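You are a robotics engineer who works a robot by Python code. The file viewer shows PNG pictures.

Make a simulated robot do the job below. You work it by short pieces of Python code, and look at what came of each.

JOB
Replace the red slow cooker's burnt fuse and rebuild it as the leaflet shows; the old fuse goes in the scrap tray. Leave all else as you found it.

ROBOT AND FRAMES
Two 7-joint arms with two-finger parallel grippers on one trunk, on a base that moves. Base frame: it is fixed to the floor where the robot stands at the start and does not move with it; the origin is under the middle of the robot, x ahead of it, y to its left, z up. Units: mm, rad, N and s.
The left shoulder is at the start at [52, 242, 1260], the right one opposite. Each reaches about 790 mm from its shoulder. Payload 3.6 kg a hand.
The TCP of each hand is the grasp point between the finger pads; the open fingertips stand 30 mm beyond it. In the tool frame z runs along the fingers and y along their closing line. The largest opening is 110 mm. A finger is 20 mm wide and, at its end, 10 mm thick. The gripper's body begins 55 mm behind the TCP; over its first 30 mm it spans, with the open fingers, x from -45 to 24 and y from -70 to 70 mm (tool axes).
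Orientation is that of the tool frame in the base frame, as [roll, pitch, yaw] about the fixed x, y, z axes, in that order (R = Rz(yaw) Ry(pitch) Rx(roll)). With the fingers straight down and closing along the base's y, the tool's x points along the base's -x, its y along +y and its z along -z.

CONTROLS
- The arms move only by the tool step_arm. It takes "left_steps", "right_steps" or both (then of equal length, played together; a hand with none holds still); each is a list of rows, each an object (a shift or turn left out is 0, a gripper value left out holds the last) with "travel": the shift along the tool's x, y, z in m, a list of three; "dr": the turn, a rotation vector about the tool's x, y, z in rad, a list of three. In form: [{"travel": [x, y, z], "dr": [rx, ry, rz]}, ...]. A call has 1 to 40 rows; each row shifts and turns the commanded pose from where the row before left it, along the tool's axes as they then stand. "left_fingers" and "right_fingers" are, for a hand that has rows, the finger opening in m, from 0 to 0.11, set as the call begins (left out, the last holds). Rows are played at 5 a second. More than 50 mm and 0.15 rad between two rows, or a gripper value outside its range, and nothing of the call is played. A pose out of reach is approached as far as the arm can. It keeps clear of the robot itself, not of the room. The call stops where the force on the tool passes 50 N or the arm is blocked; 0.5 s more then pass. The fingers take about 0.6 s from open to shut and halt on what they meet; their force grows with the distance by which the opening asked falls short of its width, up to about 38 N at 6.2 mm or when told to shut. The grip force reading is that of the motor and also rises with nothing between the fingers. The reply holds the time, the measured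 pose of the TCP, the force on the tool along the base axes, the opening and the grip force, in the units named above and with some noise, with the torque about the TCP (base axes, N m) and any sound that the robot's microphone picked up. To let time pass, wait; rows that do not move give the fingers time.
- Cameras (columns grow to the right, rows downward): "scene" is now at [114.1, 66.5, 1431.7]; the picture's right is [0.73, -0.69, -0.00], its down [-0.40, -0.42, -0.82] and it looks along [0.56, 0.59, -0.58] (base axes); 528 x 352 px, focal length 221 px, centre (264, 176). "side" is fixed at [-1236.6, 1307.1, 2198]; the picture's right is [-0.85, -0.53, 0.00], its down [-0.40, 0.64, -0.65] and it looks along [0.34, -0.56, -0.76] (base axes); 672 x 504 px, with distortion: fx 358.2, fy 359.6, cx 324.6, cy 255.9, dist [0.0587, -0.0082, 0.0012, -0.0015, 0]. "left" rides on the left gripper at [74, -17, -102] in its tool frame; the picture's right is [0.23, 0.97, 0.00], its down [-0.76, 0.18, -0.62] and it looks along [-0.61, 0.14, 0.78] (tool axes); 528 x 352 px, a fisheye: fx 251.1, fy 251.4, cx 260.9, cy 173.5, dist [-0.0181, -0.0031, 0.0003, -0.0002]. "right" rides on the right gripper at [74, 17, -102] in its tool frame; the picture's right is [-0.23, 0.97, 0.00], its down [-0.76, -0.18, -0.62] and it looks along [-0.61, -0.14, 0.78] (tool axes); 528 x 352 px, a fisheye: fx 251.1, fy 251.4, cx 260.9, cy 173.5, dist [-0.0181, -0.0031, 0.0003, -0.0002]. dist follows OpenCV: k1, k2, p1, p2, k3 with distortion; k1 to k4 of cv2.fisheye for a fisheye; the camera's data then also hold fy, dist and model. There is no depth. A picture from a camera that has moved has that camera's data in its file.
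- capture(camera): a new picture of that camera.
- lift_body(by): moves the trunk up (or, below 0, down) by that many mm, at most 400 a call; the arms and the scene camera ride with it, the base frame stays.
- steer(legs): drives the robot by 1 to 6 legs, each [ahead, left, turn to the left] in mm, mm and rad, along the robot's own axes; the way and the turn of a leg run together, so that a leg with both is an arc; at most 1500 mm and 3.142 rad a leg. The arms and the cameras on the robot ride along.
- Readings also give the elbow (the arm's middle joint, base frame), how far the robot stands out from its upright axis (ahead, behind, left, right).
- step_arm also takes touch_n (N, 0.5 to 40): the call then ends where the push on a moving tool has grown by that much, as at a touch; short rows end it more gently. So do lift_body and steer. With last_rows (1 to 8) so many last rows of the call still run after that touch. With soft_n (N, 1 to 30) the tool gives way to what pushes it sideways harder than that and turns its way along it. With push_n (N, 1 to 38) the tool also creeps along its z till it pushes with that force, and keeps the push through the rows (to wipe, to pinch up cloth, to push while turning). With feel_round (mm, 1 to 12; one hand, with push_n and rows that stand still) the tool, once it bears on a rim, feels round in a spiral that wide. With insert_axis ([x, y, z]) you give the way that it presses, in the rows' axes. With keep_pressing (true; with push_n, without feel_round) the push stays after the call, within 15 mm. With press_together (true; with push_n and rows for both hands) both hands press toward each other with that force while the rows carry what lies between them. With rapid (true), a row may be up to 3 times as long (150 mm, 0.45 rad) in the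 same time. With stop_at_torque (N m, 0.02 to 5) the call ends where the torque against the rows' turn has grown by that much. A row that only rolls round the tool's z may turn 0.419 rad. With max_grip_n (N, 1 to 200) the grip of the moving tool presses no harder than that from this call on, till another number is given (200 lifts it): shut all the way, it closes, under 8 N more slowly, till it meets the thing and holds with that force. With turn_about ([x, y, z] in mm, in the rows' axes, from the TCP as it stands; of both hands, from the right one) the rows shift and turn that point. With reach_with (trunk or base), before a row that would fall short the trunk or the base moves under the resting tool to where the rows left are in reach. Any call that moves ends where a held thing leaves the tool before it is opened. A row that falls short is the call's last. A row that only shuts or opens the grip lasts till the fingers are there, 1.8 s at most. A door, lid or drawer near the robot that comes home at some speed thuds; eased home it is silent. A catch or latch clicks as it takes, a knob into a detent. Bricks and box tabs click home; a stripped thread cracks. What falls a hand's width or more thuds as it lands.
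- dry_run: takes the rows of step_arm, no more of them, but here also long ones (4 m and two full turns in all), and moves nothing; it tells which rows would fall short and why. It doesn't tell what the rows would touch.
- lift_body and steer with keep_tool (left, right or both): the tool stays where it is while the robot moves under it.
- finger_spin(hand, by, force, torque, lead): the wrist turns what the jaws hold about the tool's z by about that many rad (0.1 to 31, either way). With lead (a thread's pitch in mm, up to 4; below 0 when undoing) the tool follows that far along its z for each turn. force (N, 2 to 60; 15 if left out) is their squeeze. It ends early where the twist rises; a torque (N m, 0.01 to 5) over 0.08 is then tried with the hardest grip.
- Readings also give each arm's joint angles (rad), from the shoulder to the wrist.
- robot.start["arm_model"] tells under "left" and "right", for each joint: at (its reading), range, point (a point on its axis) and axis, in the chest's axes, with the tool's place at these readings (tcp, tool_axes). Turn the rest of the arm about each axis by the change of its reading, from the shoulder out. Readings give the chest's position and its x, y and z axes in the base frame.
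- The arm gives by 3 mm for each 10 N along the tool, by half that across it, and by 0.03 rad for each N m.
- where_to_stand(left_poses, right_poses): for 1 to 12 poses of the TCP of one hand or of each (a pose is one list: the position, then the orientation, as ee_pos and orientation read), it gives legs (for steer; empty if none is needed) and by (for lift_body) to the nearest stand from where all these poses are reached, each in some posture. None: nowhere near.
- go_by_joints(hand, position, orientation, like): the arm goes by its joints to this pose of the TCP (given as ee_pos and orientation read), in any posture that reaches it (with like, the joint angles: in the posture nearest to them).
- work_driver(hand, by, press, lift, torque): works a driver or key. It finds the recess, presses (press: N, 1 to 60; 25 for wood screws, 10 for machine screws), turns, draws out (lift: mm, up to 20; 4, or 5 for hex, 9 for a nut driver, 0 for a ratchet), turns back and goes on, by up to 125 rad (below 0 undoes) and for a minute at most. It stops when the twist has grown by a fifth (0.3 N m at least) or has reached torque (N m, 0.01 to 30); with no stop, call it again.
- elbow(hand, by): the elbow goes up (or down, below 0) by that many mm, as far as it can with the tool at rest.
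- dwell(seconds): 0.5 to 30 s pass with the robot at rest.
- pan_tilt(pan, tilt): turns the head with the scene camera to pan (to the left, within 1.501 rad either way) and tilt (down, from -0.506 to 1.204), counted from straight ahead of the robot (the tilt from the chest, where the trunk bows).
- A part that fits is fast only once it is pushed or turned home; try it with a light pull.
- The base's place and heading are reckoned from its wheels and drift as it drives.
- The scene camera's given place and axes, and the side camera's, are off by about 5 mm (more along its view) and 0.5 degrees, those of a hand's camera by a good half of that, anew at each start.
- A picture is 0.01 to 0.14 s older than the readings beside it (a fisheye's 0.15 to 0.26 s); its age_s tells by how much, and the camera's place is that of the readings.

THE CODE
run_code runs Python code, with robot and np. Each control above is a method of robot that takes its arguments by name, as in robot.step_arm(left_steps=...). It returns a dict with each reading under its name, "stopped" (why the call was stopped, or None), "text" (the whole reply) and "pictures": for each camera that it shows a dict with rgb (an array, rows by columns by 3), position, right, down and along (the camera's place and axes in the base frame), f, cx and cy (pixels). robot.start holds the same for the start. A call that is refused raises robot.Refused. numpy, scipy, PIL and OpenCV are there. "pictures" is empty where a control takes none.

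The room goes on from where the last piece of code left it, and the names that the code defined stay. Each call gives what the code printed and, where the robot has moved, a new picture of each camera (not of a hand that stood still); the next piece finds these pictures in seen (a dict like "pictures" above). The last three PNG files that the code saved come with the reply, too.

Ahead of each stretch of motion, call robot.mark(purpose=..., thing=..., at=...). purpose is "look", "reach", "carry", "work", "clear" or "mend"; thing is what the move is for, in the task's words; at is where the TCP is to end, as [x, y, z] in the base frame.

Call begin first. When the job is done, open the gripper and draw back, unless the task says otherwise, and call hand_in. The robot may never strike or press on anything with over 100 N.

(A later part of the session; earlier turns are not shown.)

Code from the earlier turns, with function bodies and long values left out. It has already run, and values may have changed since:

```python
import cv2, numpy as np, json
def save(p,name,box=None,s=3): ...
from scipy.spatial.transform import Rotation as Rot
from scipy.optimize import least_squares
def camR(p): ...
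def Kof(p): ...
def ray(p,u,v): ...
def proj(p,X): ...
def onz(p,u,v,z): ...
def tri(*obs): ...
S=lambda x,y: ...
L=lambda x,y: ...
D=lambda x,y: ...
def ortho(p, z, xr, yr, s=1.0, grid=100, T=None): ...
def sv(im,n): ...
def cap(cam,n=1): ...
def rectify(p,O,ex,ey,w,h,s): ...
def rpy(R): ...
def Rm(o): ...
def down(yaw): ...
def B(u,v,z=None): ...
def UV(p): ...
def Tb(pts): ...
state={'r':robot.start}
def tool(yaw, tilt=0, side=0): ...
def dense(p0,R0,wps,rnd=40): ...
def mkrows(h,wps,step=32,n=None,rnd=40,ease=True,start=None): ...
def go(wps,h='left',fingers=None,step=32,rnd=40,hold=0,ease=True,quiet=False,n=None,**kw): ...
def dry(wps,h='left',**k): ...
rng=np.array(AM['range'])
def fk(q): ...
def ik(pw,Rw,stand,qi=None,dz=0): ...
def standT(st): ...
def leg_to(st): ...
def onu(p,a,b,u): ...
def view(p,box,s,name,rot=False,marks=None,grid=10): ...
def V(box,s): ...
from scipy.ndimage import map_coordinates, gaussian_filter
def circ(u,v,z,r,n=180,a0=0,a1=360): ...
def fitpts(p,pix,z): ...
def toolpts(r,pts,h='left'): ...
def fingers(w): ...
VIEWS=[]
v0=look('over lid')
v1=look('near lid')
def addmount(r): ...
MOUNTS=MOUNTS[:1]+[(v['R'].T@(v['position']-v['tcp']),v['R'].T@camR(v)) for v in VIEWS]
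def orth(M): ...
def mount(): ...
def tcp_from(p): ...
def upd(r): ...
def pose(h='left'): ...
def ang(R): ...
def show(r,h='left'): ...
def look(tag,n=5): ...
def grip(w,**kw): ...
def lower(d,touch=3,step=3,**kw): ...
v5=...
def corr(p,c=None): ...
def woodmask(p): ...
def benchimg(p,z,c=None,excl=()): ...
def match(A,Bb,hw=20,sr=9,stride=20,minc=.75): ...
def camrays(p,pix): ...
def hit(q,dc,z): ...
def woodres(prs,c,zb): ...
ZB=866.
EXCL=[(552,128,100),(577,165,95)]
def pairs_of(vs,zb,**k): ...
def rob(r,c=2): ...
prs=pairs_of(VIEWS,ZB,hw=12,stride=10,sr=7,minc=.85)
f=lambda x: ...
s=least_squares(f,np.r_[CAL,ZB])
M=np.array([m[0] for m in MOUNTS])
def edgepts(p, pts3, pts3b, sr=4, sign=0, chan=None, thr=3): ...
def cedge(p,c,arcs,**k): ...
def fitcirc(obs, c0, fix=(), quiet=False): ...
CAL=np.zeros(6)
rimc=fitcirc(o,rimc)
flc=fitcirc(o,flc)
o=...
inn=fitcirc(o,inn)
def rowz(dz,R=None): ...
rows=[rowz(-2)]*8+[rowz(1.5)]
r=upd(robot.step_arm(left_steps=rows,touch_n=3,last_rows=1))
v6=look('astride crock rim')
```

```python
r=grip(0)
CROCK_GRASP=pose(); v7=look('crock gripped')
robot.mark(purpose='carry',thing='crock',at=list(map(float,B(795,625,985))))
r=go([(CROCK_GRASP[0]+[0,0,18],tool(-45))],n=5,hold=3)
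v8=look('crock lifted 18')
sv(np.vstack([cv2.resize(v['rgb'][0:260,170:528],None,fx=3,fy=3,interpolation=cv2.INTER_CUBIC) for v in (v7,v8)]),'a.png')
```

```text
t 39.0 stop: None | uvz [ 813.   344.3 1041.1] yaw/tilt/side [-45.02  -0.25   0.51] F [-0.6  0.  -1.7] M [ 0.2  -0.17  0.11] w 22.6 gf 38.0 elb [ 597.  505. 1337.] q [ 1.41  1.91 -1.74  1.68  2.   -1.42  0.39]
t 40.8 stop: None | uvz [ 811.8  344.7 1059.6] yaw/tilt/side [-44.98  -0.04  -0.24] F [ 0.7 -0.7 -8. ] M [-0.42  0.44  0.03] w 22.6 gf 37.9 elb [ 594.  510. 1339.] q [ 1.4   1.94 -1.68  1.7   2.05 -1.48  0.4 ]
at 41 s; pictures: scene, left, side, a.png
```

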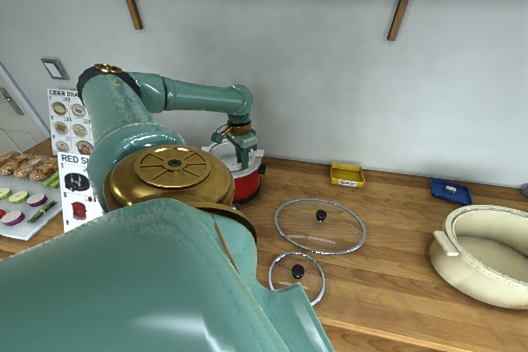

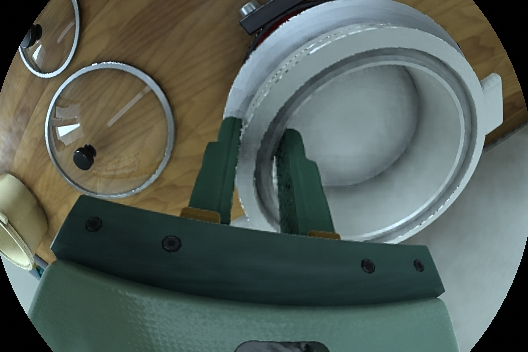

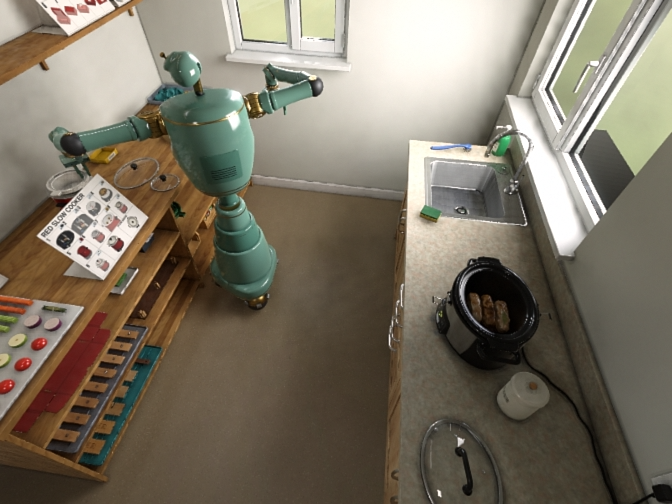

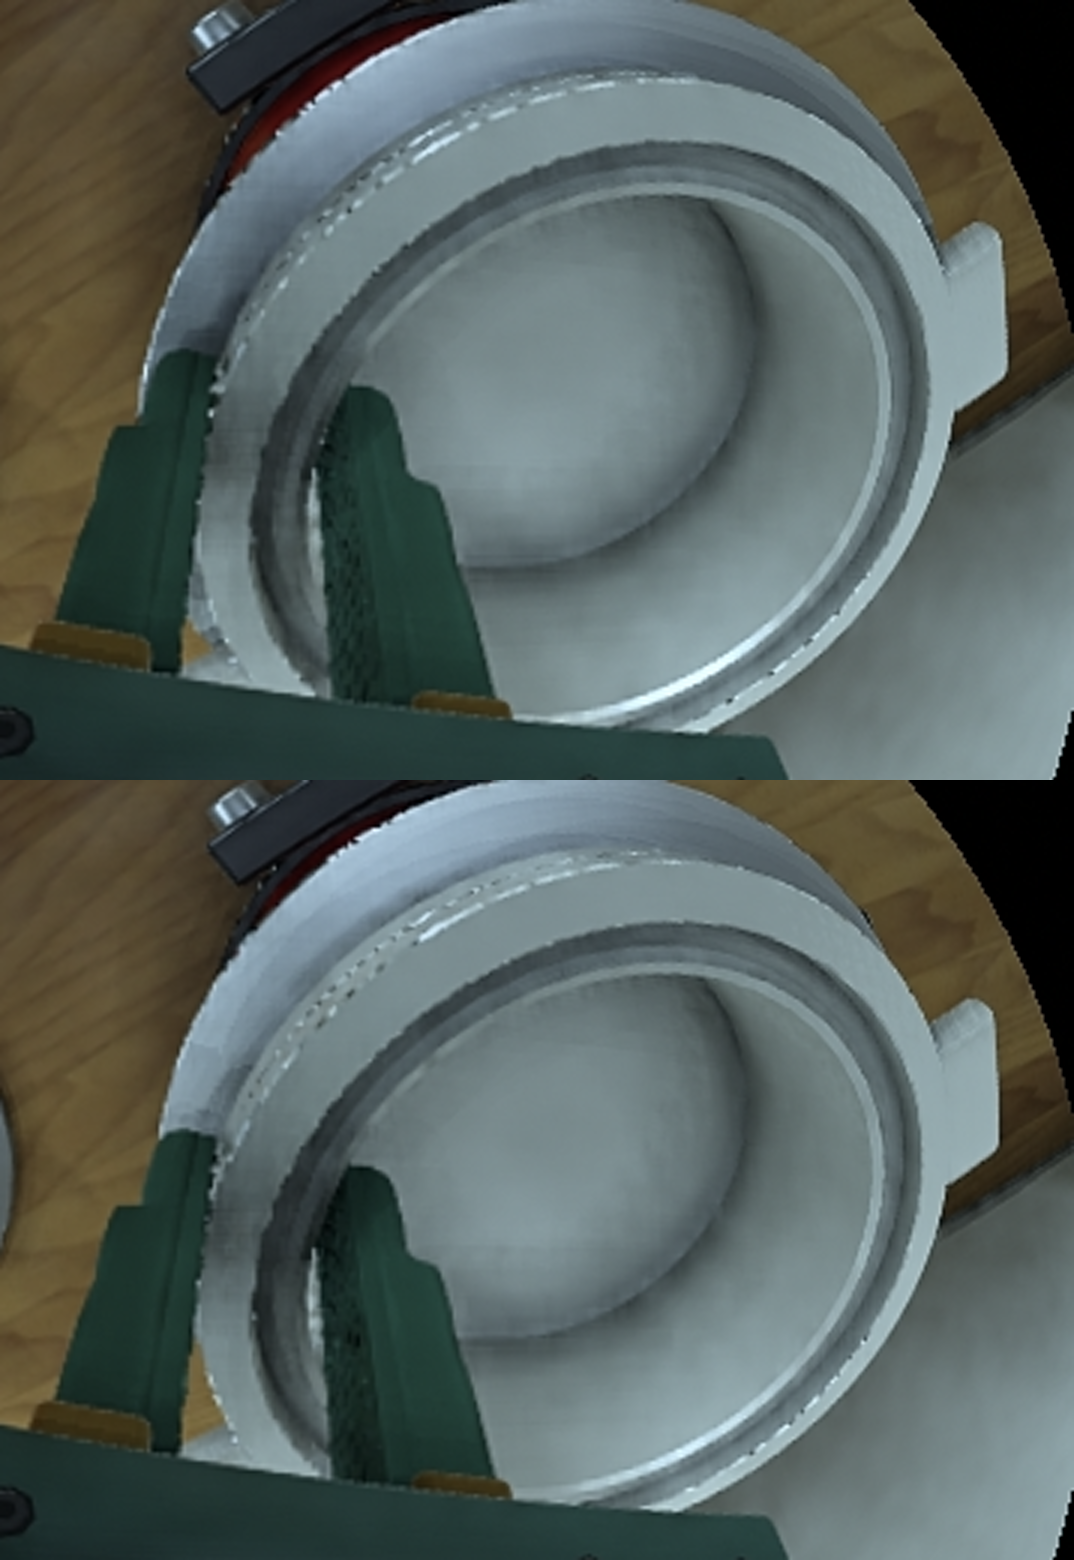

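```python
wp=[(B(812,344.5,1150),tool(-45)),(B(795,615,1140),tool(-45))]
d=dry(wp+[(B(795,615,945),tool(-45))])
if 'every row' in d['text']:
    r=go(wp,step=22,rnd=25,hold=2)
    v9=look('crock over spot')
```

```text
every row is in reach
t 45.0 stop: None | uvz [ 793.3  615.5 1140.1] yaw/tilt/side [-44.76   0.12   0.11] F [ 0.5 -0.  -8.6] M [-0.49  0.48  0.  ] w 22.5 gf 38.2 elb [ 504.  567. 1331.] q [ 1.58  2.26 -1.56  1.19  2.21 -1.9  -0.24]
at 45 s; pictures: scene, left, side
```

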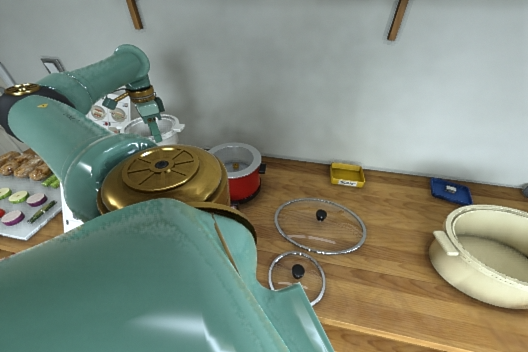

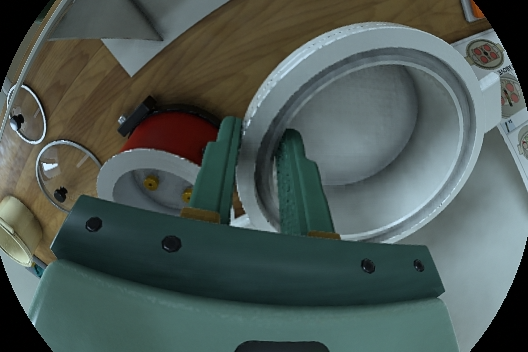

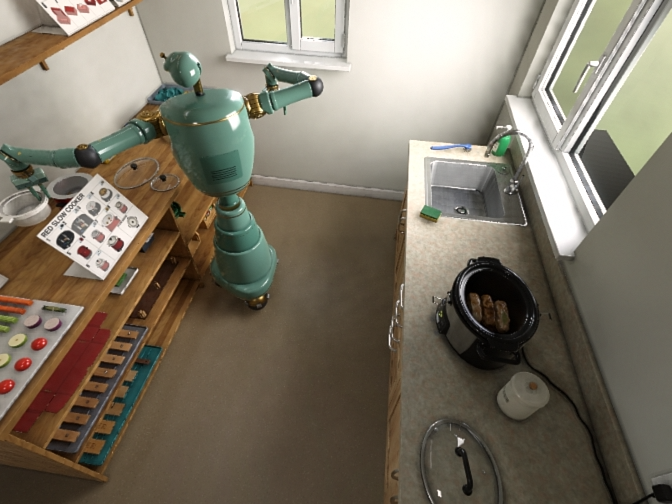

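```python
r=upd(robot.elbow(hand='left',by=90)); show(r)
r=go([(B(797,615,1000),tool(-45))],step=20,hold=2)
v10=look('crock low')
def armclear():
    r=state['r']; Cp=np.array(r['chest position']); CR=np.array(r['chest axes']).T
    p,R,pts=fk(np.array(r['left_joint angles'])); W=[UV(CR@x+Cp) for x in pts]+[UV(CR@p+Cp)]
    best=1e9
    for a_,b_ in zip(W[1:-1],W[2:]):
        for t in np.linspace(0,1,20):
            x=a_+(b_-a_)*t; best=min(best,np.linalg.norm([x[0]-657,max(0,428-x[1]),x[2]-1134]))
    return round(best)
print('axis to leaflet top',armclear())
```

```text
t 46.9 stop: None | uvz [ 793.6  615.3 1140.1] yaw/tilt/side [-44.76   0.11   0.07] F [-0.  -0.3 -8.6] M [-0.45  0.48 -0.01] w 22.5 gf 38.2 elb [ 508.  566. 1334.] q [ 1.58  2.26 -1.56  1.19  2.21 -1.89 -0.24]
t 50.0 stop: None | uvz [796.7 614.5 999.6] yaw/tilt/side [-45.33   0.06  -0.09] F [ 0.  -0.2 -8.6] M [-0.46  0.49  0.01] w 22.5 gf 37.8 elb [ 523.  553. 1260.] q [ 1.94  2.22 -1.98  1.05  1.96 -1.6  -0.44]
axis to leaflet top 86
at 50 s; pictures: scene, left, side
```

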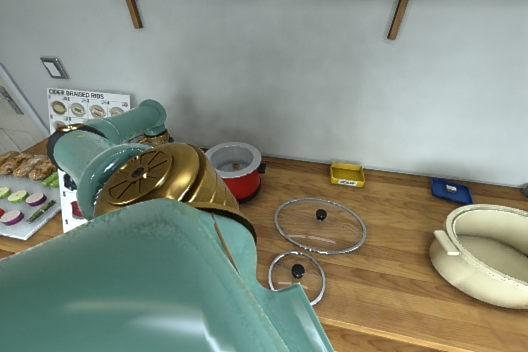

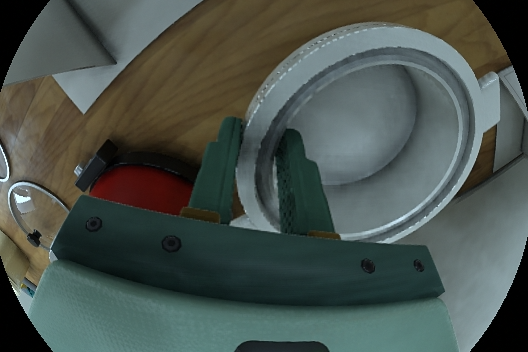

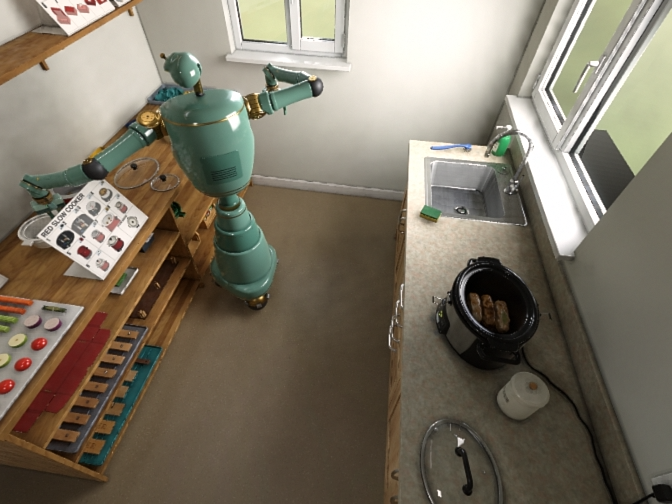

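```python
r=state['r']; Cp=np.array(r['chest position']); CR=np.array(r['chest axes']).T; qn=np.array(r['left_joint angles'])
def clear_q(q):
    p,R,pts=fk(q); W=[UV(CR@x+Cp) for x in pts]+[UV(CR@p+Cp)]; best=1e9
    for a_,b_ in zip(W[1:-1],W[2:]):
        for t in np.linspace(0,1,20):
            x=a_+(b_-a_)*t; best=min(best,np.linalg.norm([x[0]-657,max(0,428-x[1]),x[2]-1134]))
    return round(best),W[3].round(0)
def ik2(pw,Rw,ez,qi):
    pc=CR.T@(pw-Cp); Rc=CR.T@Rw
    def f(q):
        p,R,pts=fk(q); return np.r_[(p-pc),300*Rot.from_matrix(R.T@Rc).as_rotvec(),.3*((CR@pts[3]+Cp)[2]-ez),.2*(q-qi)]
    s=least_squares(f,qi,bounds=(rng[:,0],rng[:,1])); return s.x,np.linalg.norm(s.fun[:6])
for z in (1000,952):
  for ez in (1210,1235,1260,1290,1320,1350):
    q,e=ik2(B(797,615,z),tool(-45),ez,qn); print(z,ez,q.round(2),round(e,1),clear_q(q))
Sd=cap('side',4); view(Sd,(0,140,160,290),8,'a.png')
sv(ortho(corr(v10),866,(560,1000),(250,800),2.4,grid=50,T=Tb),'b.png')
```

```text
1000 1210 [ 2.23  2.29 -1.85  1.05  1.74 -1.87 -0.36] 0.0 (60, array([ 518.,  540., 1210.]))
1000 1235 [ 2.08  2.26 -1.92  1.05  1.85 -1.73 -0.39] 0.0 (74, array([ 519.,  549., 1235.]))
1000 1260 [ 1.93  2.22 -1.99  1.05  1.97 -1.59 -0.43] 0.0 (88, array([ 523.,  553., 1260.]))
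1000 1290 [ 1.74  2.17 -2.06  1.05  2.12 -1.42 -0.5 ] 0.0 (103, array([ 532.,  554., 1290.]))
1000 1320 [ 1.52  2.1  -2.11  1.05  2.31 -1.25 -0.6 ] 0.0 (117, array([ 548.,  547., 1320.]))
1000 1350 [ 1.22  2.01 -2.15  1.05  2.61 -1.07 -0.78] 0.0 (131, array([ 572.,  528., 1350.]))
952 1210 [ 2.23  2.25 -2.05  0.93  1.75 -1.63 -0.49] 0.0 (37, array([ 527.,  535., 1210.]))
952 1235 [ 2.08  2.2  -2.15  0.93  1.91 -1.49 -0.52] 0.0 (52, array([ 533.,  541., 1235.]))
952 1260 [ 1.92  2.14 -2.25  0.93  2.07 -1.34 -0.58] 0.0 (67, array([ 543.,  542., 1260.]))
952 1290 [ 1.71  2.04 -2.36  0.93  2.33 -1.16 -0.69] 0.0 (85, array([ 561.,  536., 1290.]))
952 1320 [ 1.37  1.89 -2.46  0.93  2.79 -0.96 -0.92] 0.0 (105, array([ 593.,  512., 1320.]))
952 1350 [ 1.25  1.87 -2.42  0.97  2.86 -0.92 -0.97] 3.2 (108, array([ 598.,  508., 1328.]))
at 50 s; pictures: a.png, b.png
```

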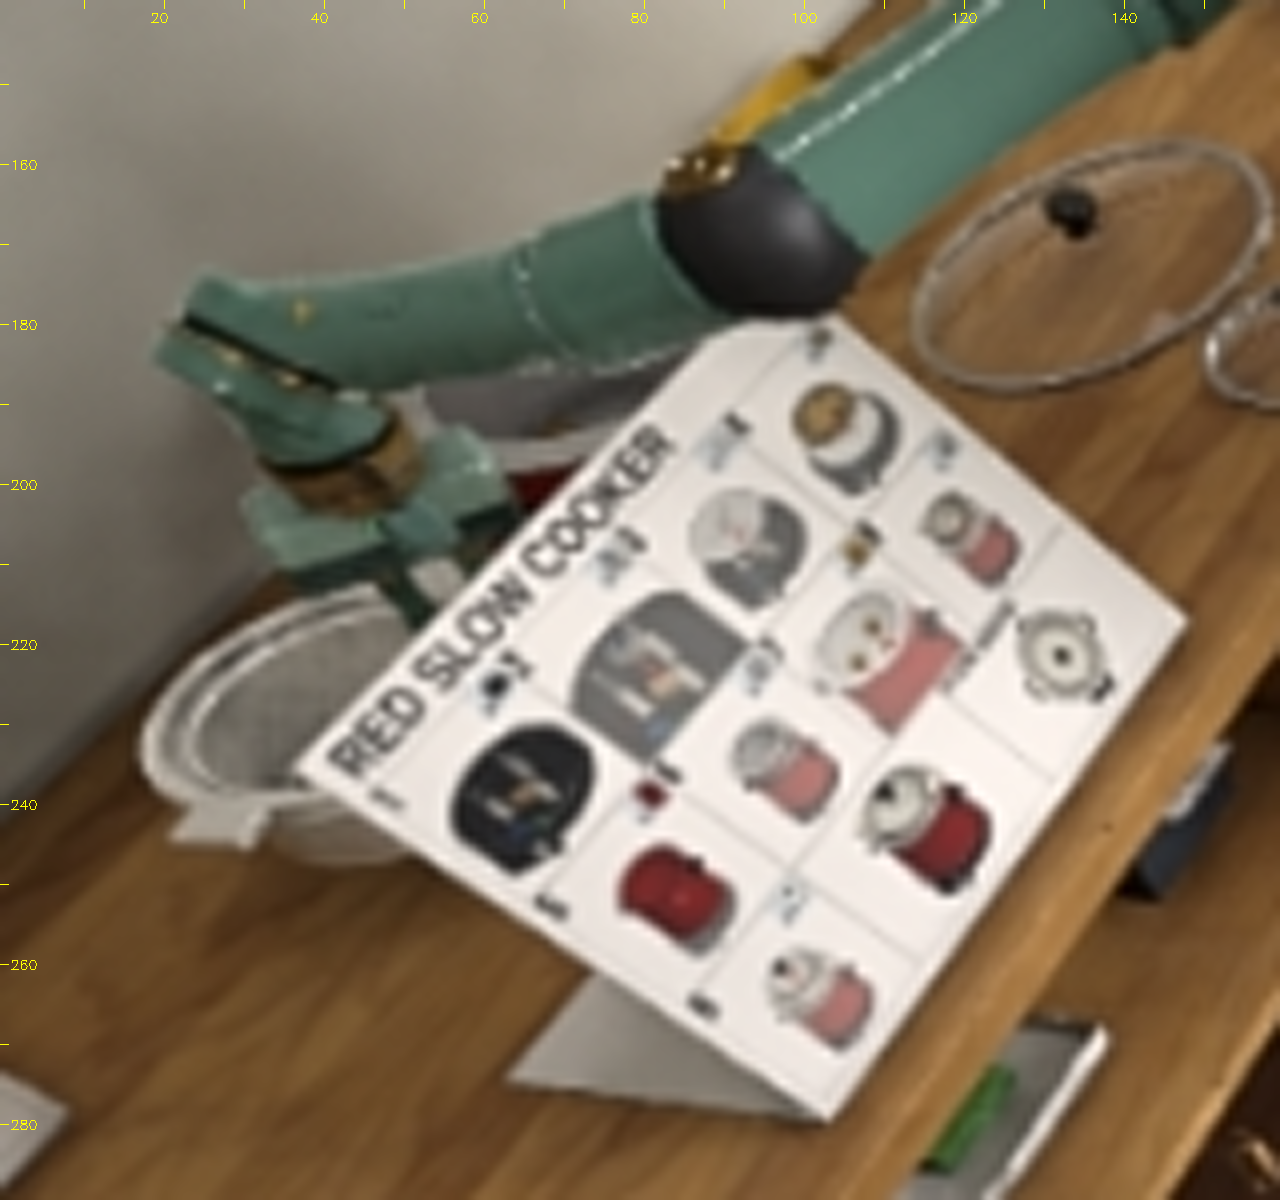

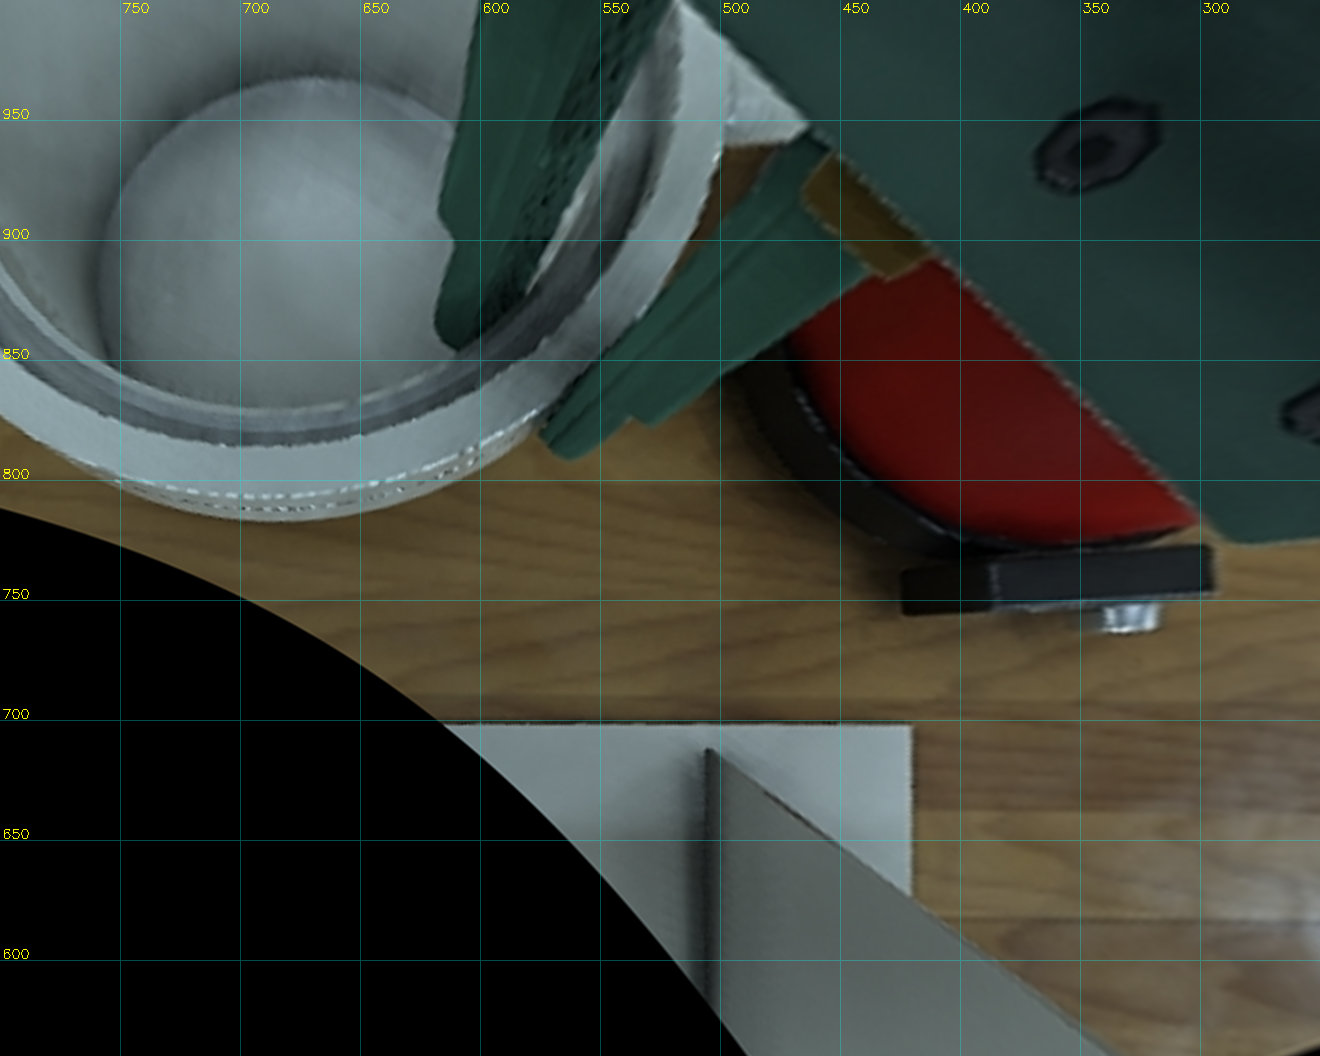

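```python
r=upd(robot.elbow(hand='left',by=60)); show(r); print(r['text']); print(armclear())
```

```text
t 51.7 stop: None | uvz [796.8 614.4 999.7] yaw/tilt/side [-45.33   0.08  -0.1 ] F [ 0.5 -0.2 -8.3] M [-0.48  0.5   0.05] w 22.5 gf 37.9 elb [ 523.  553. 1260.] q [ 1.94  2.22 -1.98  1.05  1.96 -1.6  -0.44]
clock: 51.7
left_ee_pos: [508.7, 867.9, 1000.1]
left_orientation: [-3.139, 0.002, 2.735]
left_contact_force: [0.5, 0.0, -8.3]
left_moment: [-0.63, 0.29, 0.05]
left_grip_width: 22.5
left_grip_force: 37.9
left_joint angles: [1.943, 2.224, -1.983, 1.047, 1.958, -1.602, -0.435]
left_elbow: [277.9, 708.4, 1259.8]
right_ee_pos: [47.4, -240.7, 1184.6]
right_orientation: [3.141, -0.002, 1.922]
right_contact_force: [0.1, -0.2, -0.1]
right_moment: [-0.01, -0.01, -0.03]
right_grip_width: 109.8
right_grip_force: 0.0
right_joint angles: [0.922, 1.854, -0.756, 2.414, -1.932, 1.843, -2.496]
right_elbow: [-242.2, -215.2, 1383.3]
trunk travel left (down, up): [-436.0, 327.0]
robot x, y, heading: [74.0, 227.5, -0.622]
stands out: [301.0, 288.0, 832.0, 618.0]
chest position: [93.1, 218.4, 1322.8]
chest axes: [[0.8108, -0.5829, -0.0534], [0.5837, 0.812, -0.0011], [0.044, -0.0303, 0.9986]]
head pan, tilt: [1.199, 0.721]
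86
at 52 s; pictures: scene, side
```

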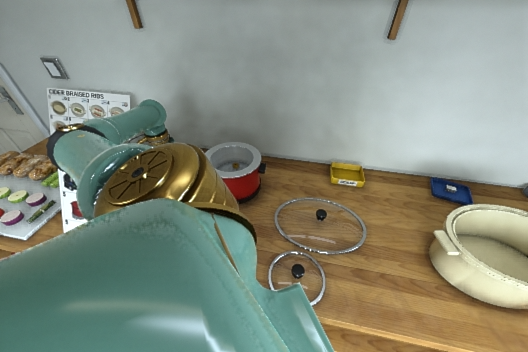

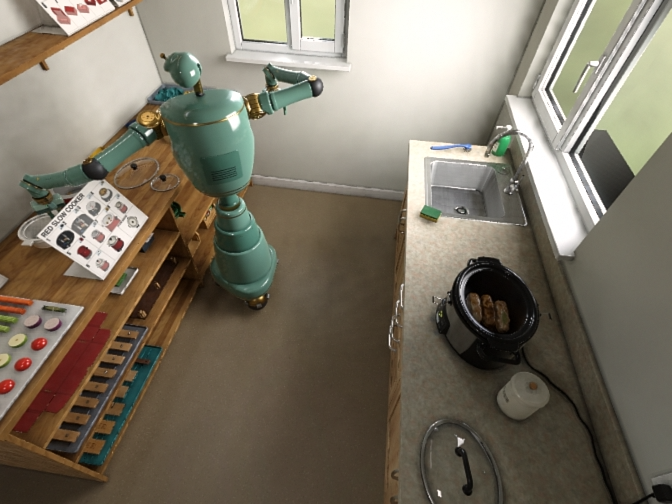

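```python
for u,v in [(797,615),(815,608),(830,605),(840,605)]:
    for z in (950,935):
        q,e=ik2(B(u,v,z),tool(-45),1260-(1000-z)*.52,qn); print(u,v,z,q[3].round(2),round(e,1),clear_q(q))
dry([(B(828,608,985),tool(-45)),(B(828,608,930),tool(-45))],step=15)
view(corr(v9),(80,80,260,230),7,'a.png')
sv(ortho(corr(v9),985,(740,1000),(260,700),3,grid=20,T=Tb),'b.png')
```

```text
797 615 950 0.93 0.0 (51, array([ 534.,  540., 1234.]))
797 615 935 0.88 0.0 (40, array([ 538.,  535., 1226.]))
815 608 950 0.84 0.0 (57, array([ 553.,  528., 1234.]))
815 608 935 0.78 0.0 (47, array([ 558.,  522., 1226.]))
830 605 950 0.72 0.0 (63, array([ 572.,  514., 1234.]))
830 605 935 0.66 0.0 (54, array([ 577.,  506., 1226.]))
840 605 950 0.61 0.0 (68, array([ 587.,  501., 1234.]))
840 605 935 0.53 0.0 (60, array([ 594.,  491., 1226.]))
every row is in reach
at 52 s; pictures: scene, side, a.png, b.png
```

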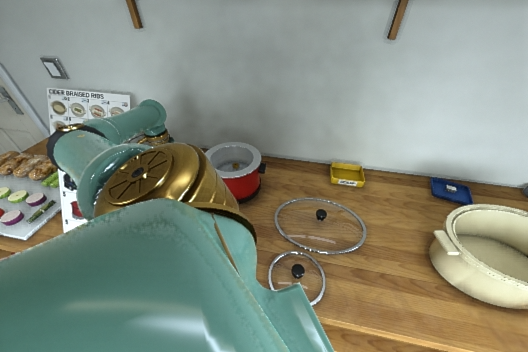

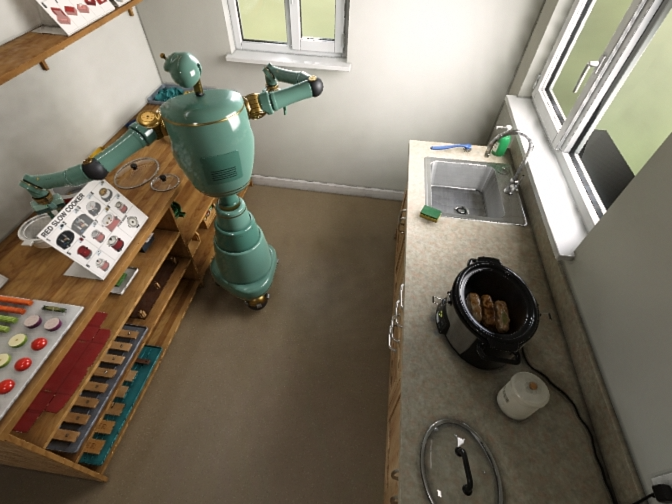

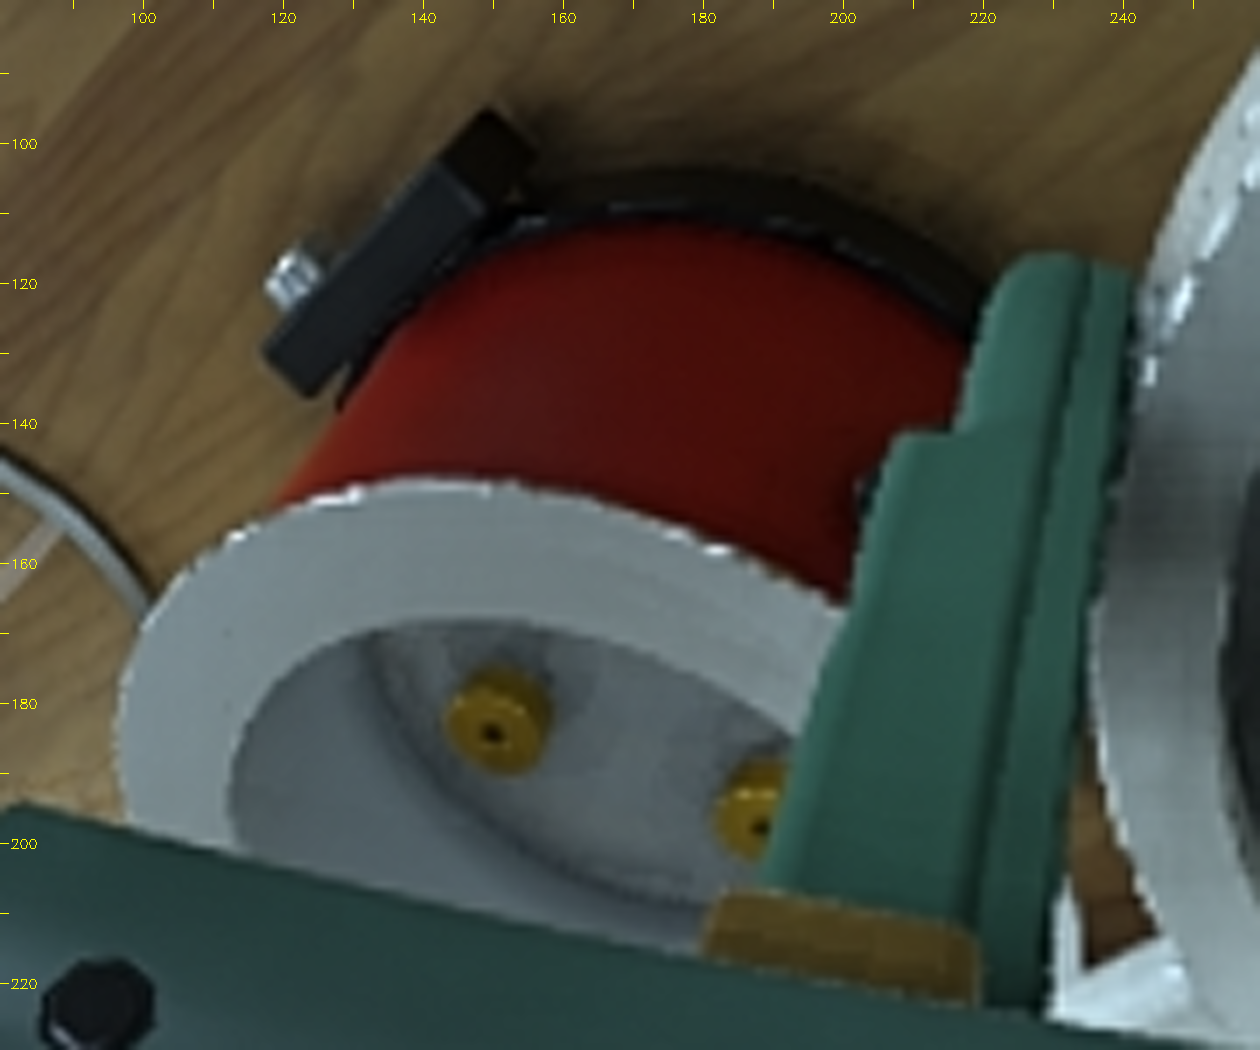

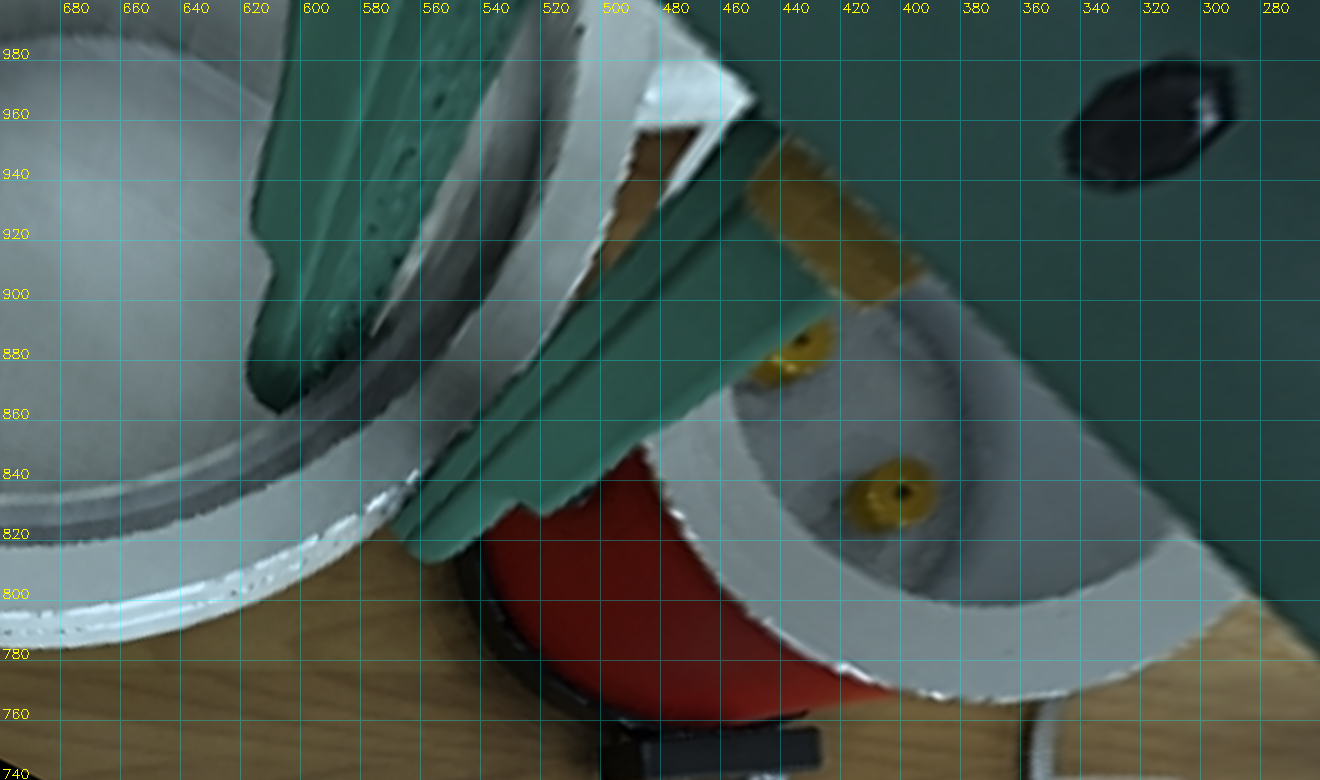

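```python
robot.mark(purpose='carry',thing='crock',at=list(map(float,B(830,611,948))))
r=go([(B(830,611,985),tool(-45)),(B(830,611,960),tool(-45))],step=15,rnd=15); print(armclear())
if r['stopped'] is None and armclear()>58:
    r=lower(28,touch=6,step=2); print(armclear())
```

```text
t 54.2 stop: None | uvz [831.1 611.6 960.1] yaw/tilt/side [-44.85   0.2    0.35] F [-0.5  0.6 -8.9] M [-0.5   0.46  0.01] w 22.5 gf 37.6 elb [ 570.  516. 1239.] q [ 2.2   2.08 -2.23  0.72  1.93 -1.51 -0.59]
67
t 55.6 stop: stopped in row 5 (left hand): the force on the tool changed by as much as was asked; the commanded pose now lies on the row's line, as far along as the tool got | uvz [830.7 610.8 956.3] yaw/tilt/side [-44.85   0.17   0.47] F [-0.3  0.1 -8. ] M [-0.43  0.48 -0.03] w 22.5 gf 37.7 elb [ 566.  515. 1234.] q [ 2.22  2.08 -2.25  0.71  1.93 -1.5  -0.6 ]
  >> stopped in row 5 (left hand): the force on the tool changed by as much as was asked; the commanded pose now lies on the row's line, as far along as the tool got
64
at 56 s; pictures: scene, left, side
```

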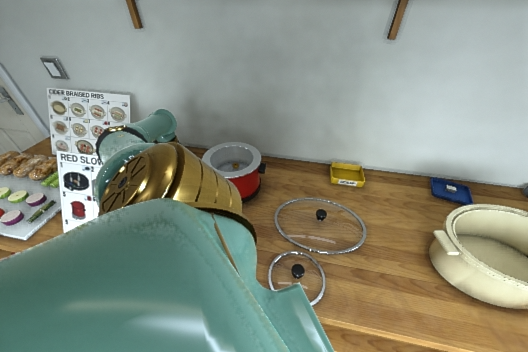

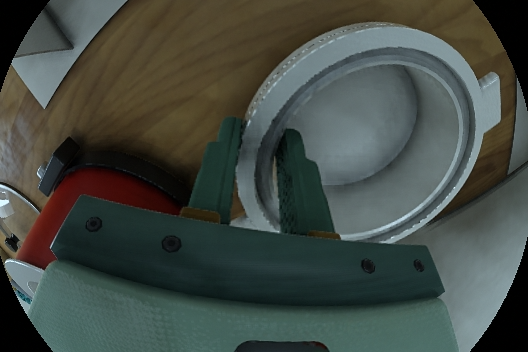

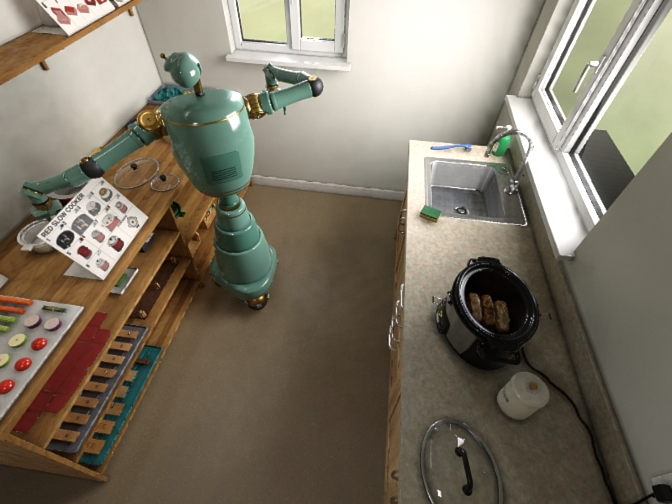

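```python
r=upd(robot.step_arm(left_steps=[rowz(-2)]*2+[rowz(0)]*3)); show(r)
```

```text
t 56.7 stop: None | uvz [832.4 612.4 953.6] yaw/tilt/side [-44.88   0.12   0.93] F [-2.2 -0.5 -4.4] M [-0.1  0.1  0. ] w 22.4 gf 37.8 elb [ 571.  511. 1231.] q [ 2.25  2.07 -2.27  0.68  1.92 -1.49 -0.61]
at 57 s; pictures: scene, side
```

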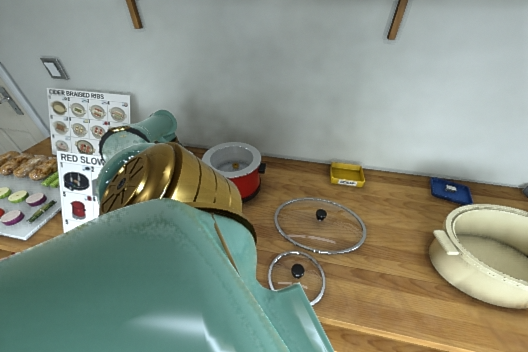

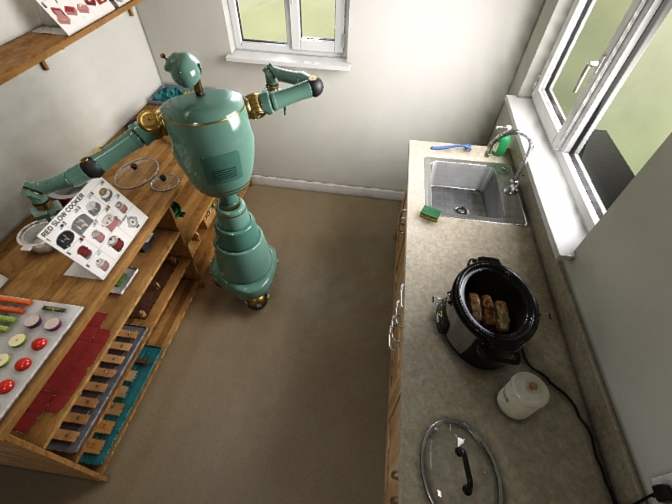

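```python
r=upd(robot.step_arm(left_steps=[rowz(-2),rowz(0)])); show(r)
robot.mark(purpose='clear',thing='crock',at=list(map(float,B(830,611,1060))))
r=grip(44)
CROCK_SET=pose(); v11=look('crock released')
robot.mark(purpose='reach',thing='nut',at=list(map(float,B(835,400,985))))
r=go([(CROCK_SET[0]+[0,0,125],tool(-45)),(B(850,400,1080),tool(0))],step=30,hold=2)
v12=look('over liner')
view(v12,(110,0,420,220),5,'a.png')
```

```text
t 57.5 stop: None | uvz [833.3 612.8 951.8] yaw/tilt/side [-44.93   0.16   1.23] F [-2.6 -1.8 -0.2] M [ 0.03 -0.1   0.01] w 22.4 gf 37.7 elb [ 575.  511. 1231.] q [ 2.25  2.07 -2.27  0.68  1.91 -1.48 -0.62]
t 59.3 stop: None | uvz [830.7 610.4 951.2] yaw/tilt/side [-45.01   0.22   0.06] F [-0.7  0.1  0.7] M [-0.01 -0.02  0.  ] w 44.3 gf 0.2 elb [ 574.  506. 1230.] q [ 2.27  2.06 -2.28  0.66  1.93 -1.5  -0.63]
t 62.8 stop: None | uvz [ 850.6  399.3 1077.3] yaw/tilt/side [ 0.19 -0.07  0.37] F [0.4 0.8 0.3] M [ 0.03  0.03 -0.03] w 44.3 gf 0.1 elb [ 593.  513. 1321.] q [ 1.54  1.94 -1.7   1.45  2.11 -1.64  1.01]
at 63 s; pictures: scene, left, side, a.png
```

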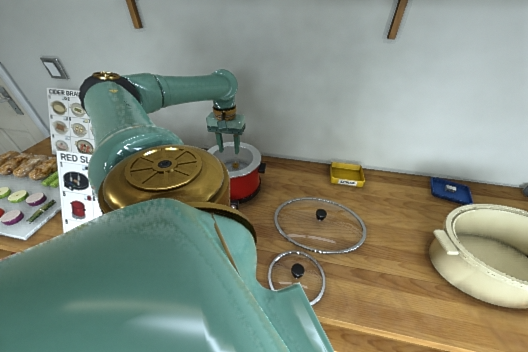

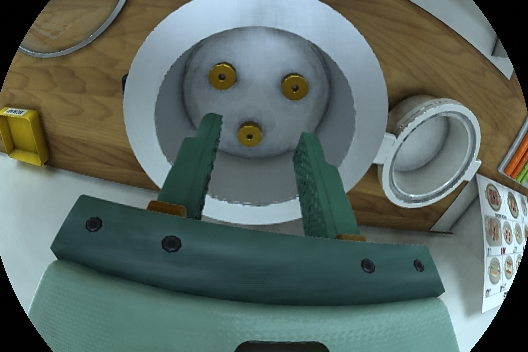

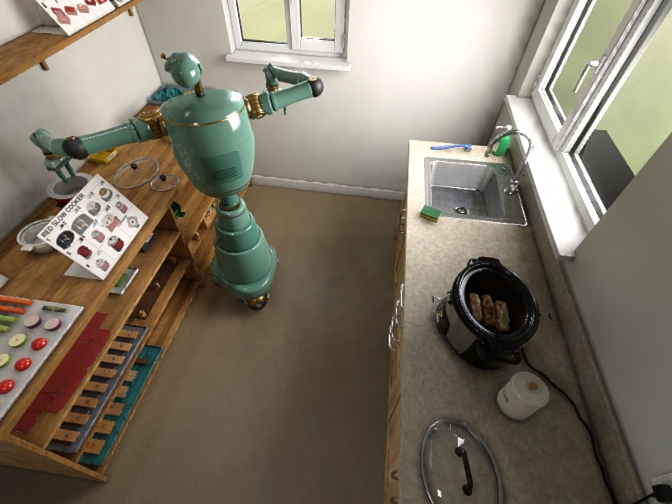

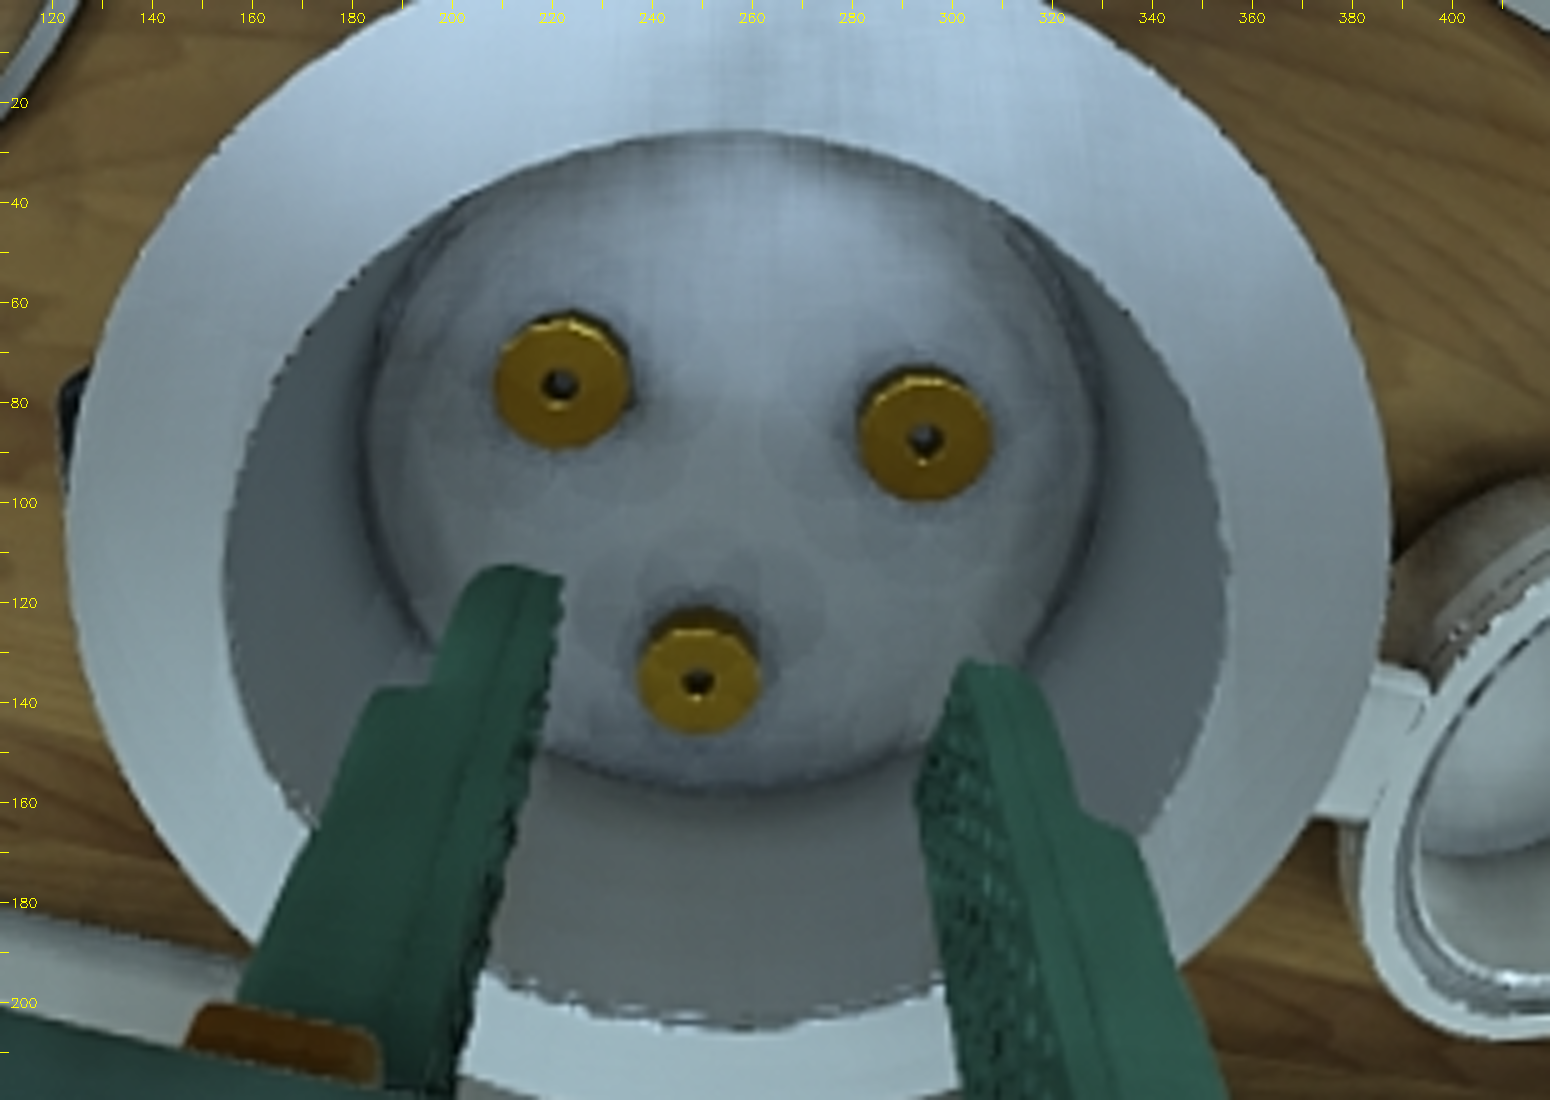

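```python
a12=V((110,0),5); a9=V((80,80),7)
N12=[a12(562,384),a12(926,438),a12(699,680)]
print(UV(tri((corr(v12),*N12[0]),(corr(v9),*a9(492,732)))[0]),tri((corr(v12),*N12[0]),(corr(v9),*a9(492,732)))[1])
print(UV(tri((corr(v12),*N12[2]),(corr(v9),*a9(762,826)))[0]),tri((corr(v12),*N12[2]),(corr(v9),*a9(762,826)))[1])
for z in (935,940,945,950):
    X=np.array([UV(onz(corr(v12),*n,z)) for n in N12]); print(z,X[:,:2].round(1).tolist(),X.mean(0).round(1),np.linalg.norm(X-X.mean(0),axis=1).round(1))
fin=(870,400,1009,77)
o=[(v12,cedge(v12,fin,[(60,290)],sign=1,sr=6)),(v9,cedge(v9,fin,[(110,290)],sign=1,sr=6))]
print('flange inner'); fin=fitcirc(o,fin)
o=[(v12,cedge(v12,flc,[(45,60),(100,150),(215,250),(280,310)],sign=-1)),(v9,cedge(v9,flc,[(200,270)],sign=-1)),(v0,cedge(v0,flc,[(115,160),(200,250)],sign=-1)),(v5,cedge(v5,flc,[(115,150),(185,240)],sign=-1))]
print('flange outer'); flc=fitcirc(o,flc)
sv(ortho(corr(v12),942,(780,960),(310,490),7,grid=20,T=Tb),'a.png')
prs=pairs_of([v for v in VIEWS if v['tag'] not in ('lid down',)],ZB,hw=12,stride=10,sr=7,minc=.85)
for a_,b_,da,db,W in prs:
    d=hit(corr(a_),da,ZB)-hit(corr(b_),db,ZB); print(a_['tag'],'|',b_['tag'],len(da),np.median(d,0),d.std(0))
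```

```text
[850.874 362.557 947.9  ] [0.2, 0.2]
[909.094 401.482 947.9  ] [0.1, 0.1]
935 [[854.8, 361.4], [849.6, 435.2], [916.3, 402.6]] [873.6 399.7 935. ] [42.7 42.8 42.9]
940 [[853.2, 361.8], [848.1, 434.1], [913.5, 402.1]] [871.6 399.4 940. ] [41.8 41.9 42. ]
945 [[851.6, 362.2], [846.6, 433.0], [910.6, 401.7]] [869.6 399.  945. ] [40.9 41.  41.1]
950 [[850.0, 362.6], [845.2, 431.9], [907.8, 401.3]] [867.6 398.6 950. ] [40.  40.2 40.2]
flange inner
[ 869.4   398.77 1011.29   79.15] n 117 mad 0.42
flange outer
[ 869.12  399.9  1013.87  106.07] n 126 mad 0.49
over lid | near lid 22 [-0.578  1.238] [0.302 0.601]
over lid | lid lifted 25 [-0.405  1.676] [0.22  0.237]
over lid | over crock rim 3 [ 0.261 -1.864] [0.071 0.733]
over lid | crock gripped 3 [-0.299 -1.471] [0.214 0.919]
over lid | crock lifted 18 3 [ 0.07  -4.802] [0.14  0.782]
over lid | crock over spot 37 [ 0.453 -3.007] [0.13  0.591]
over lid | crock low 31 [ 0.081 -2.381] [0.118 0.406]
over lid | crock released 29 [-0.176 -0.367] [0.15  0.405]
over lid | over liner 15 [0.711 2.214] [0.243 0.875]
near lid | lid lifted 202 [0.07  0.459] [0.89  0.909]
near lid | over crock rim 6 [ 0.002 -1.5  ] [0.131 0.243]
near lid | crock over spot 30 [ 1.219 -4.042] [0.104 0.303]
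near lid | crock low 12 [ 0.753 -3.183] [0.072 0.466]
near lid | crock released 11 [ 0.253 -1.366] [0.167 0.601]
near lid | over liner 114 [0.642 1.843] [0.485 0.524]
lid lifted | over crock rim 6 [ 1.632 -3.184] [0.131 0.247]
lid lifted | crock over spot 28 [ 0.977 -4.431] [0.122 0.355]
lid lifted | crock low 15 [ 0.432 -3.904] [0.103 0.408]
lid lifted | crock released 12 [ 0.079 -1.959] [0.167 0.433]
lid lifted | over liner 111 [2.038 0.111] [0.476 0.541]
above lid on bench | over crock rim 28 [-1.569  0.621] [0.114 0.454]
above lid on bench | astride crock rim 28 [-1.2    1.342] [0.201 1.176]
above lid on bench | crock gripped 29 [-1.994  1.361] [0.197 1.124]
above lid on bench | crock lifted 18 27 [-2.014 -2.463] [0.354 0.73 ]
above lid on bench | crock over spot 23 [-0.544 -0.307] [0.144 0.498]
above lid on bench | crock low 18 [-1.136 -0.853] [0.146 0.566]
over crock rim | astride crock rim 29 [0.383 0.664] [0.06  0.421]
over crock rim | crock gripped 30 [-0.431  0.789] [0.073 0.509]
over crock rim | crock lifted 18 30 [-0.546 -2.971] [0.319 0.973]
over crock rim | over liner 10 [0.494 3.259] [0.087 0.128]
astride crock rim | crock gripped 31 [-0.881  0.046] [0.051 0.127]
astride crock rim | crock lifted 18 28 [-1.047 -3.819] [0.287 0.655]
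crock gripped | crock lifted 18 31 [-0.145 -3.921] [0.3   0.662]
crock over spot | crock low 59 [-0.405  0.344] [0.162 0.726]
crock over spot | crock released 29 [-0.561  2.585] [0.229 0.867]
crock over spot | over liner 29 [0.187 4.977] [0.104 0.548]
crock low | crock released 41 [-0.199  1.873] [0.213 0.47 ]
crock low | over liner 14 [0.564 4.439] [0.074 0.587]
crock released | over liner 14 [1.116 2.85 ] [0.185 0.6  ]
at 63 s; pictures: a.png
```

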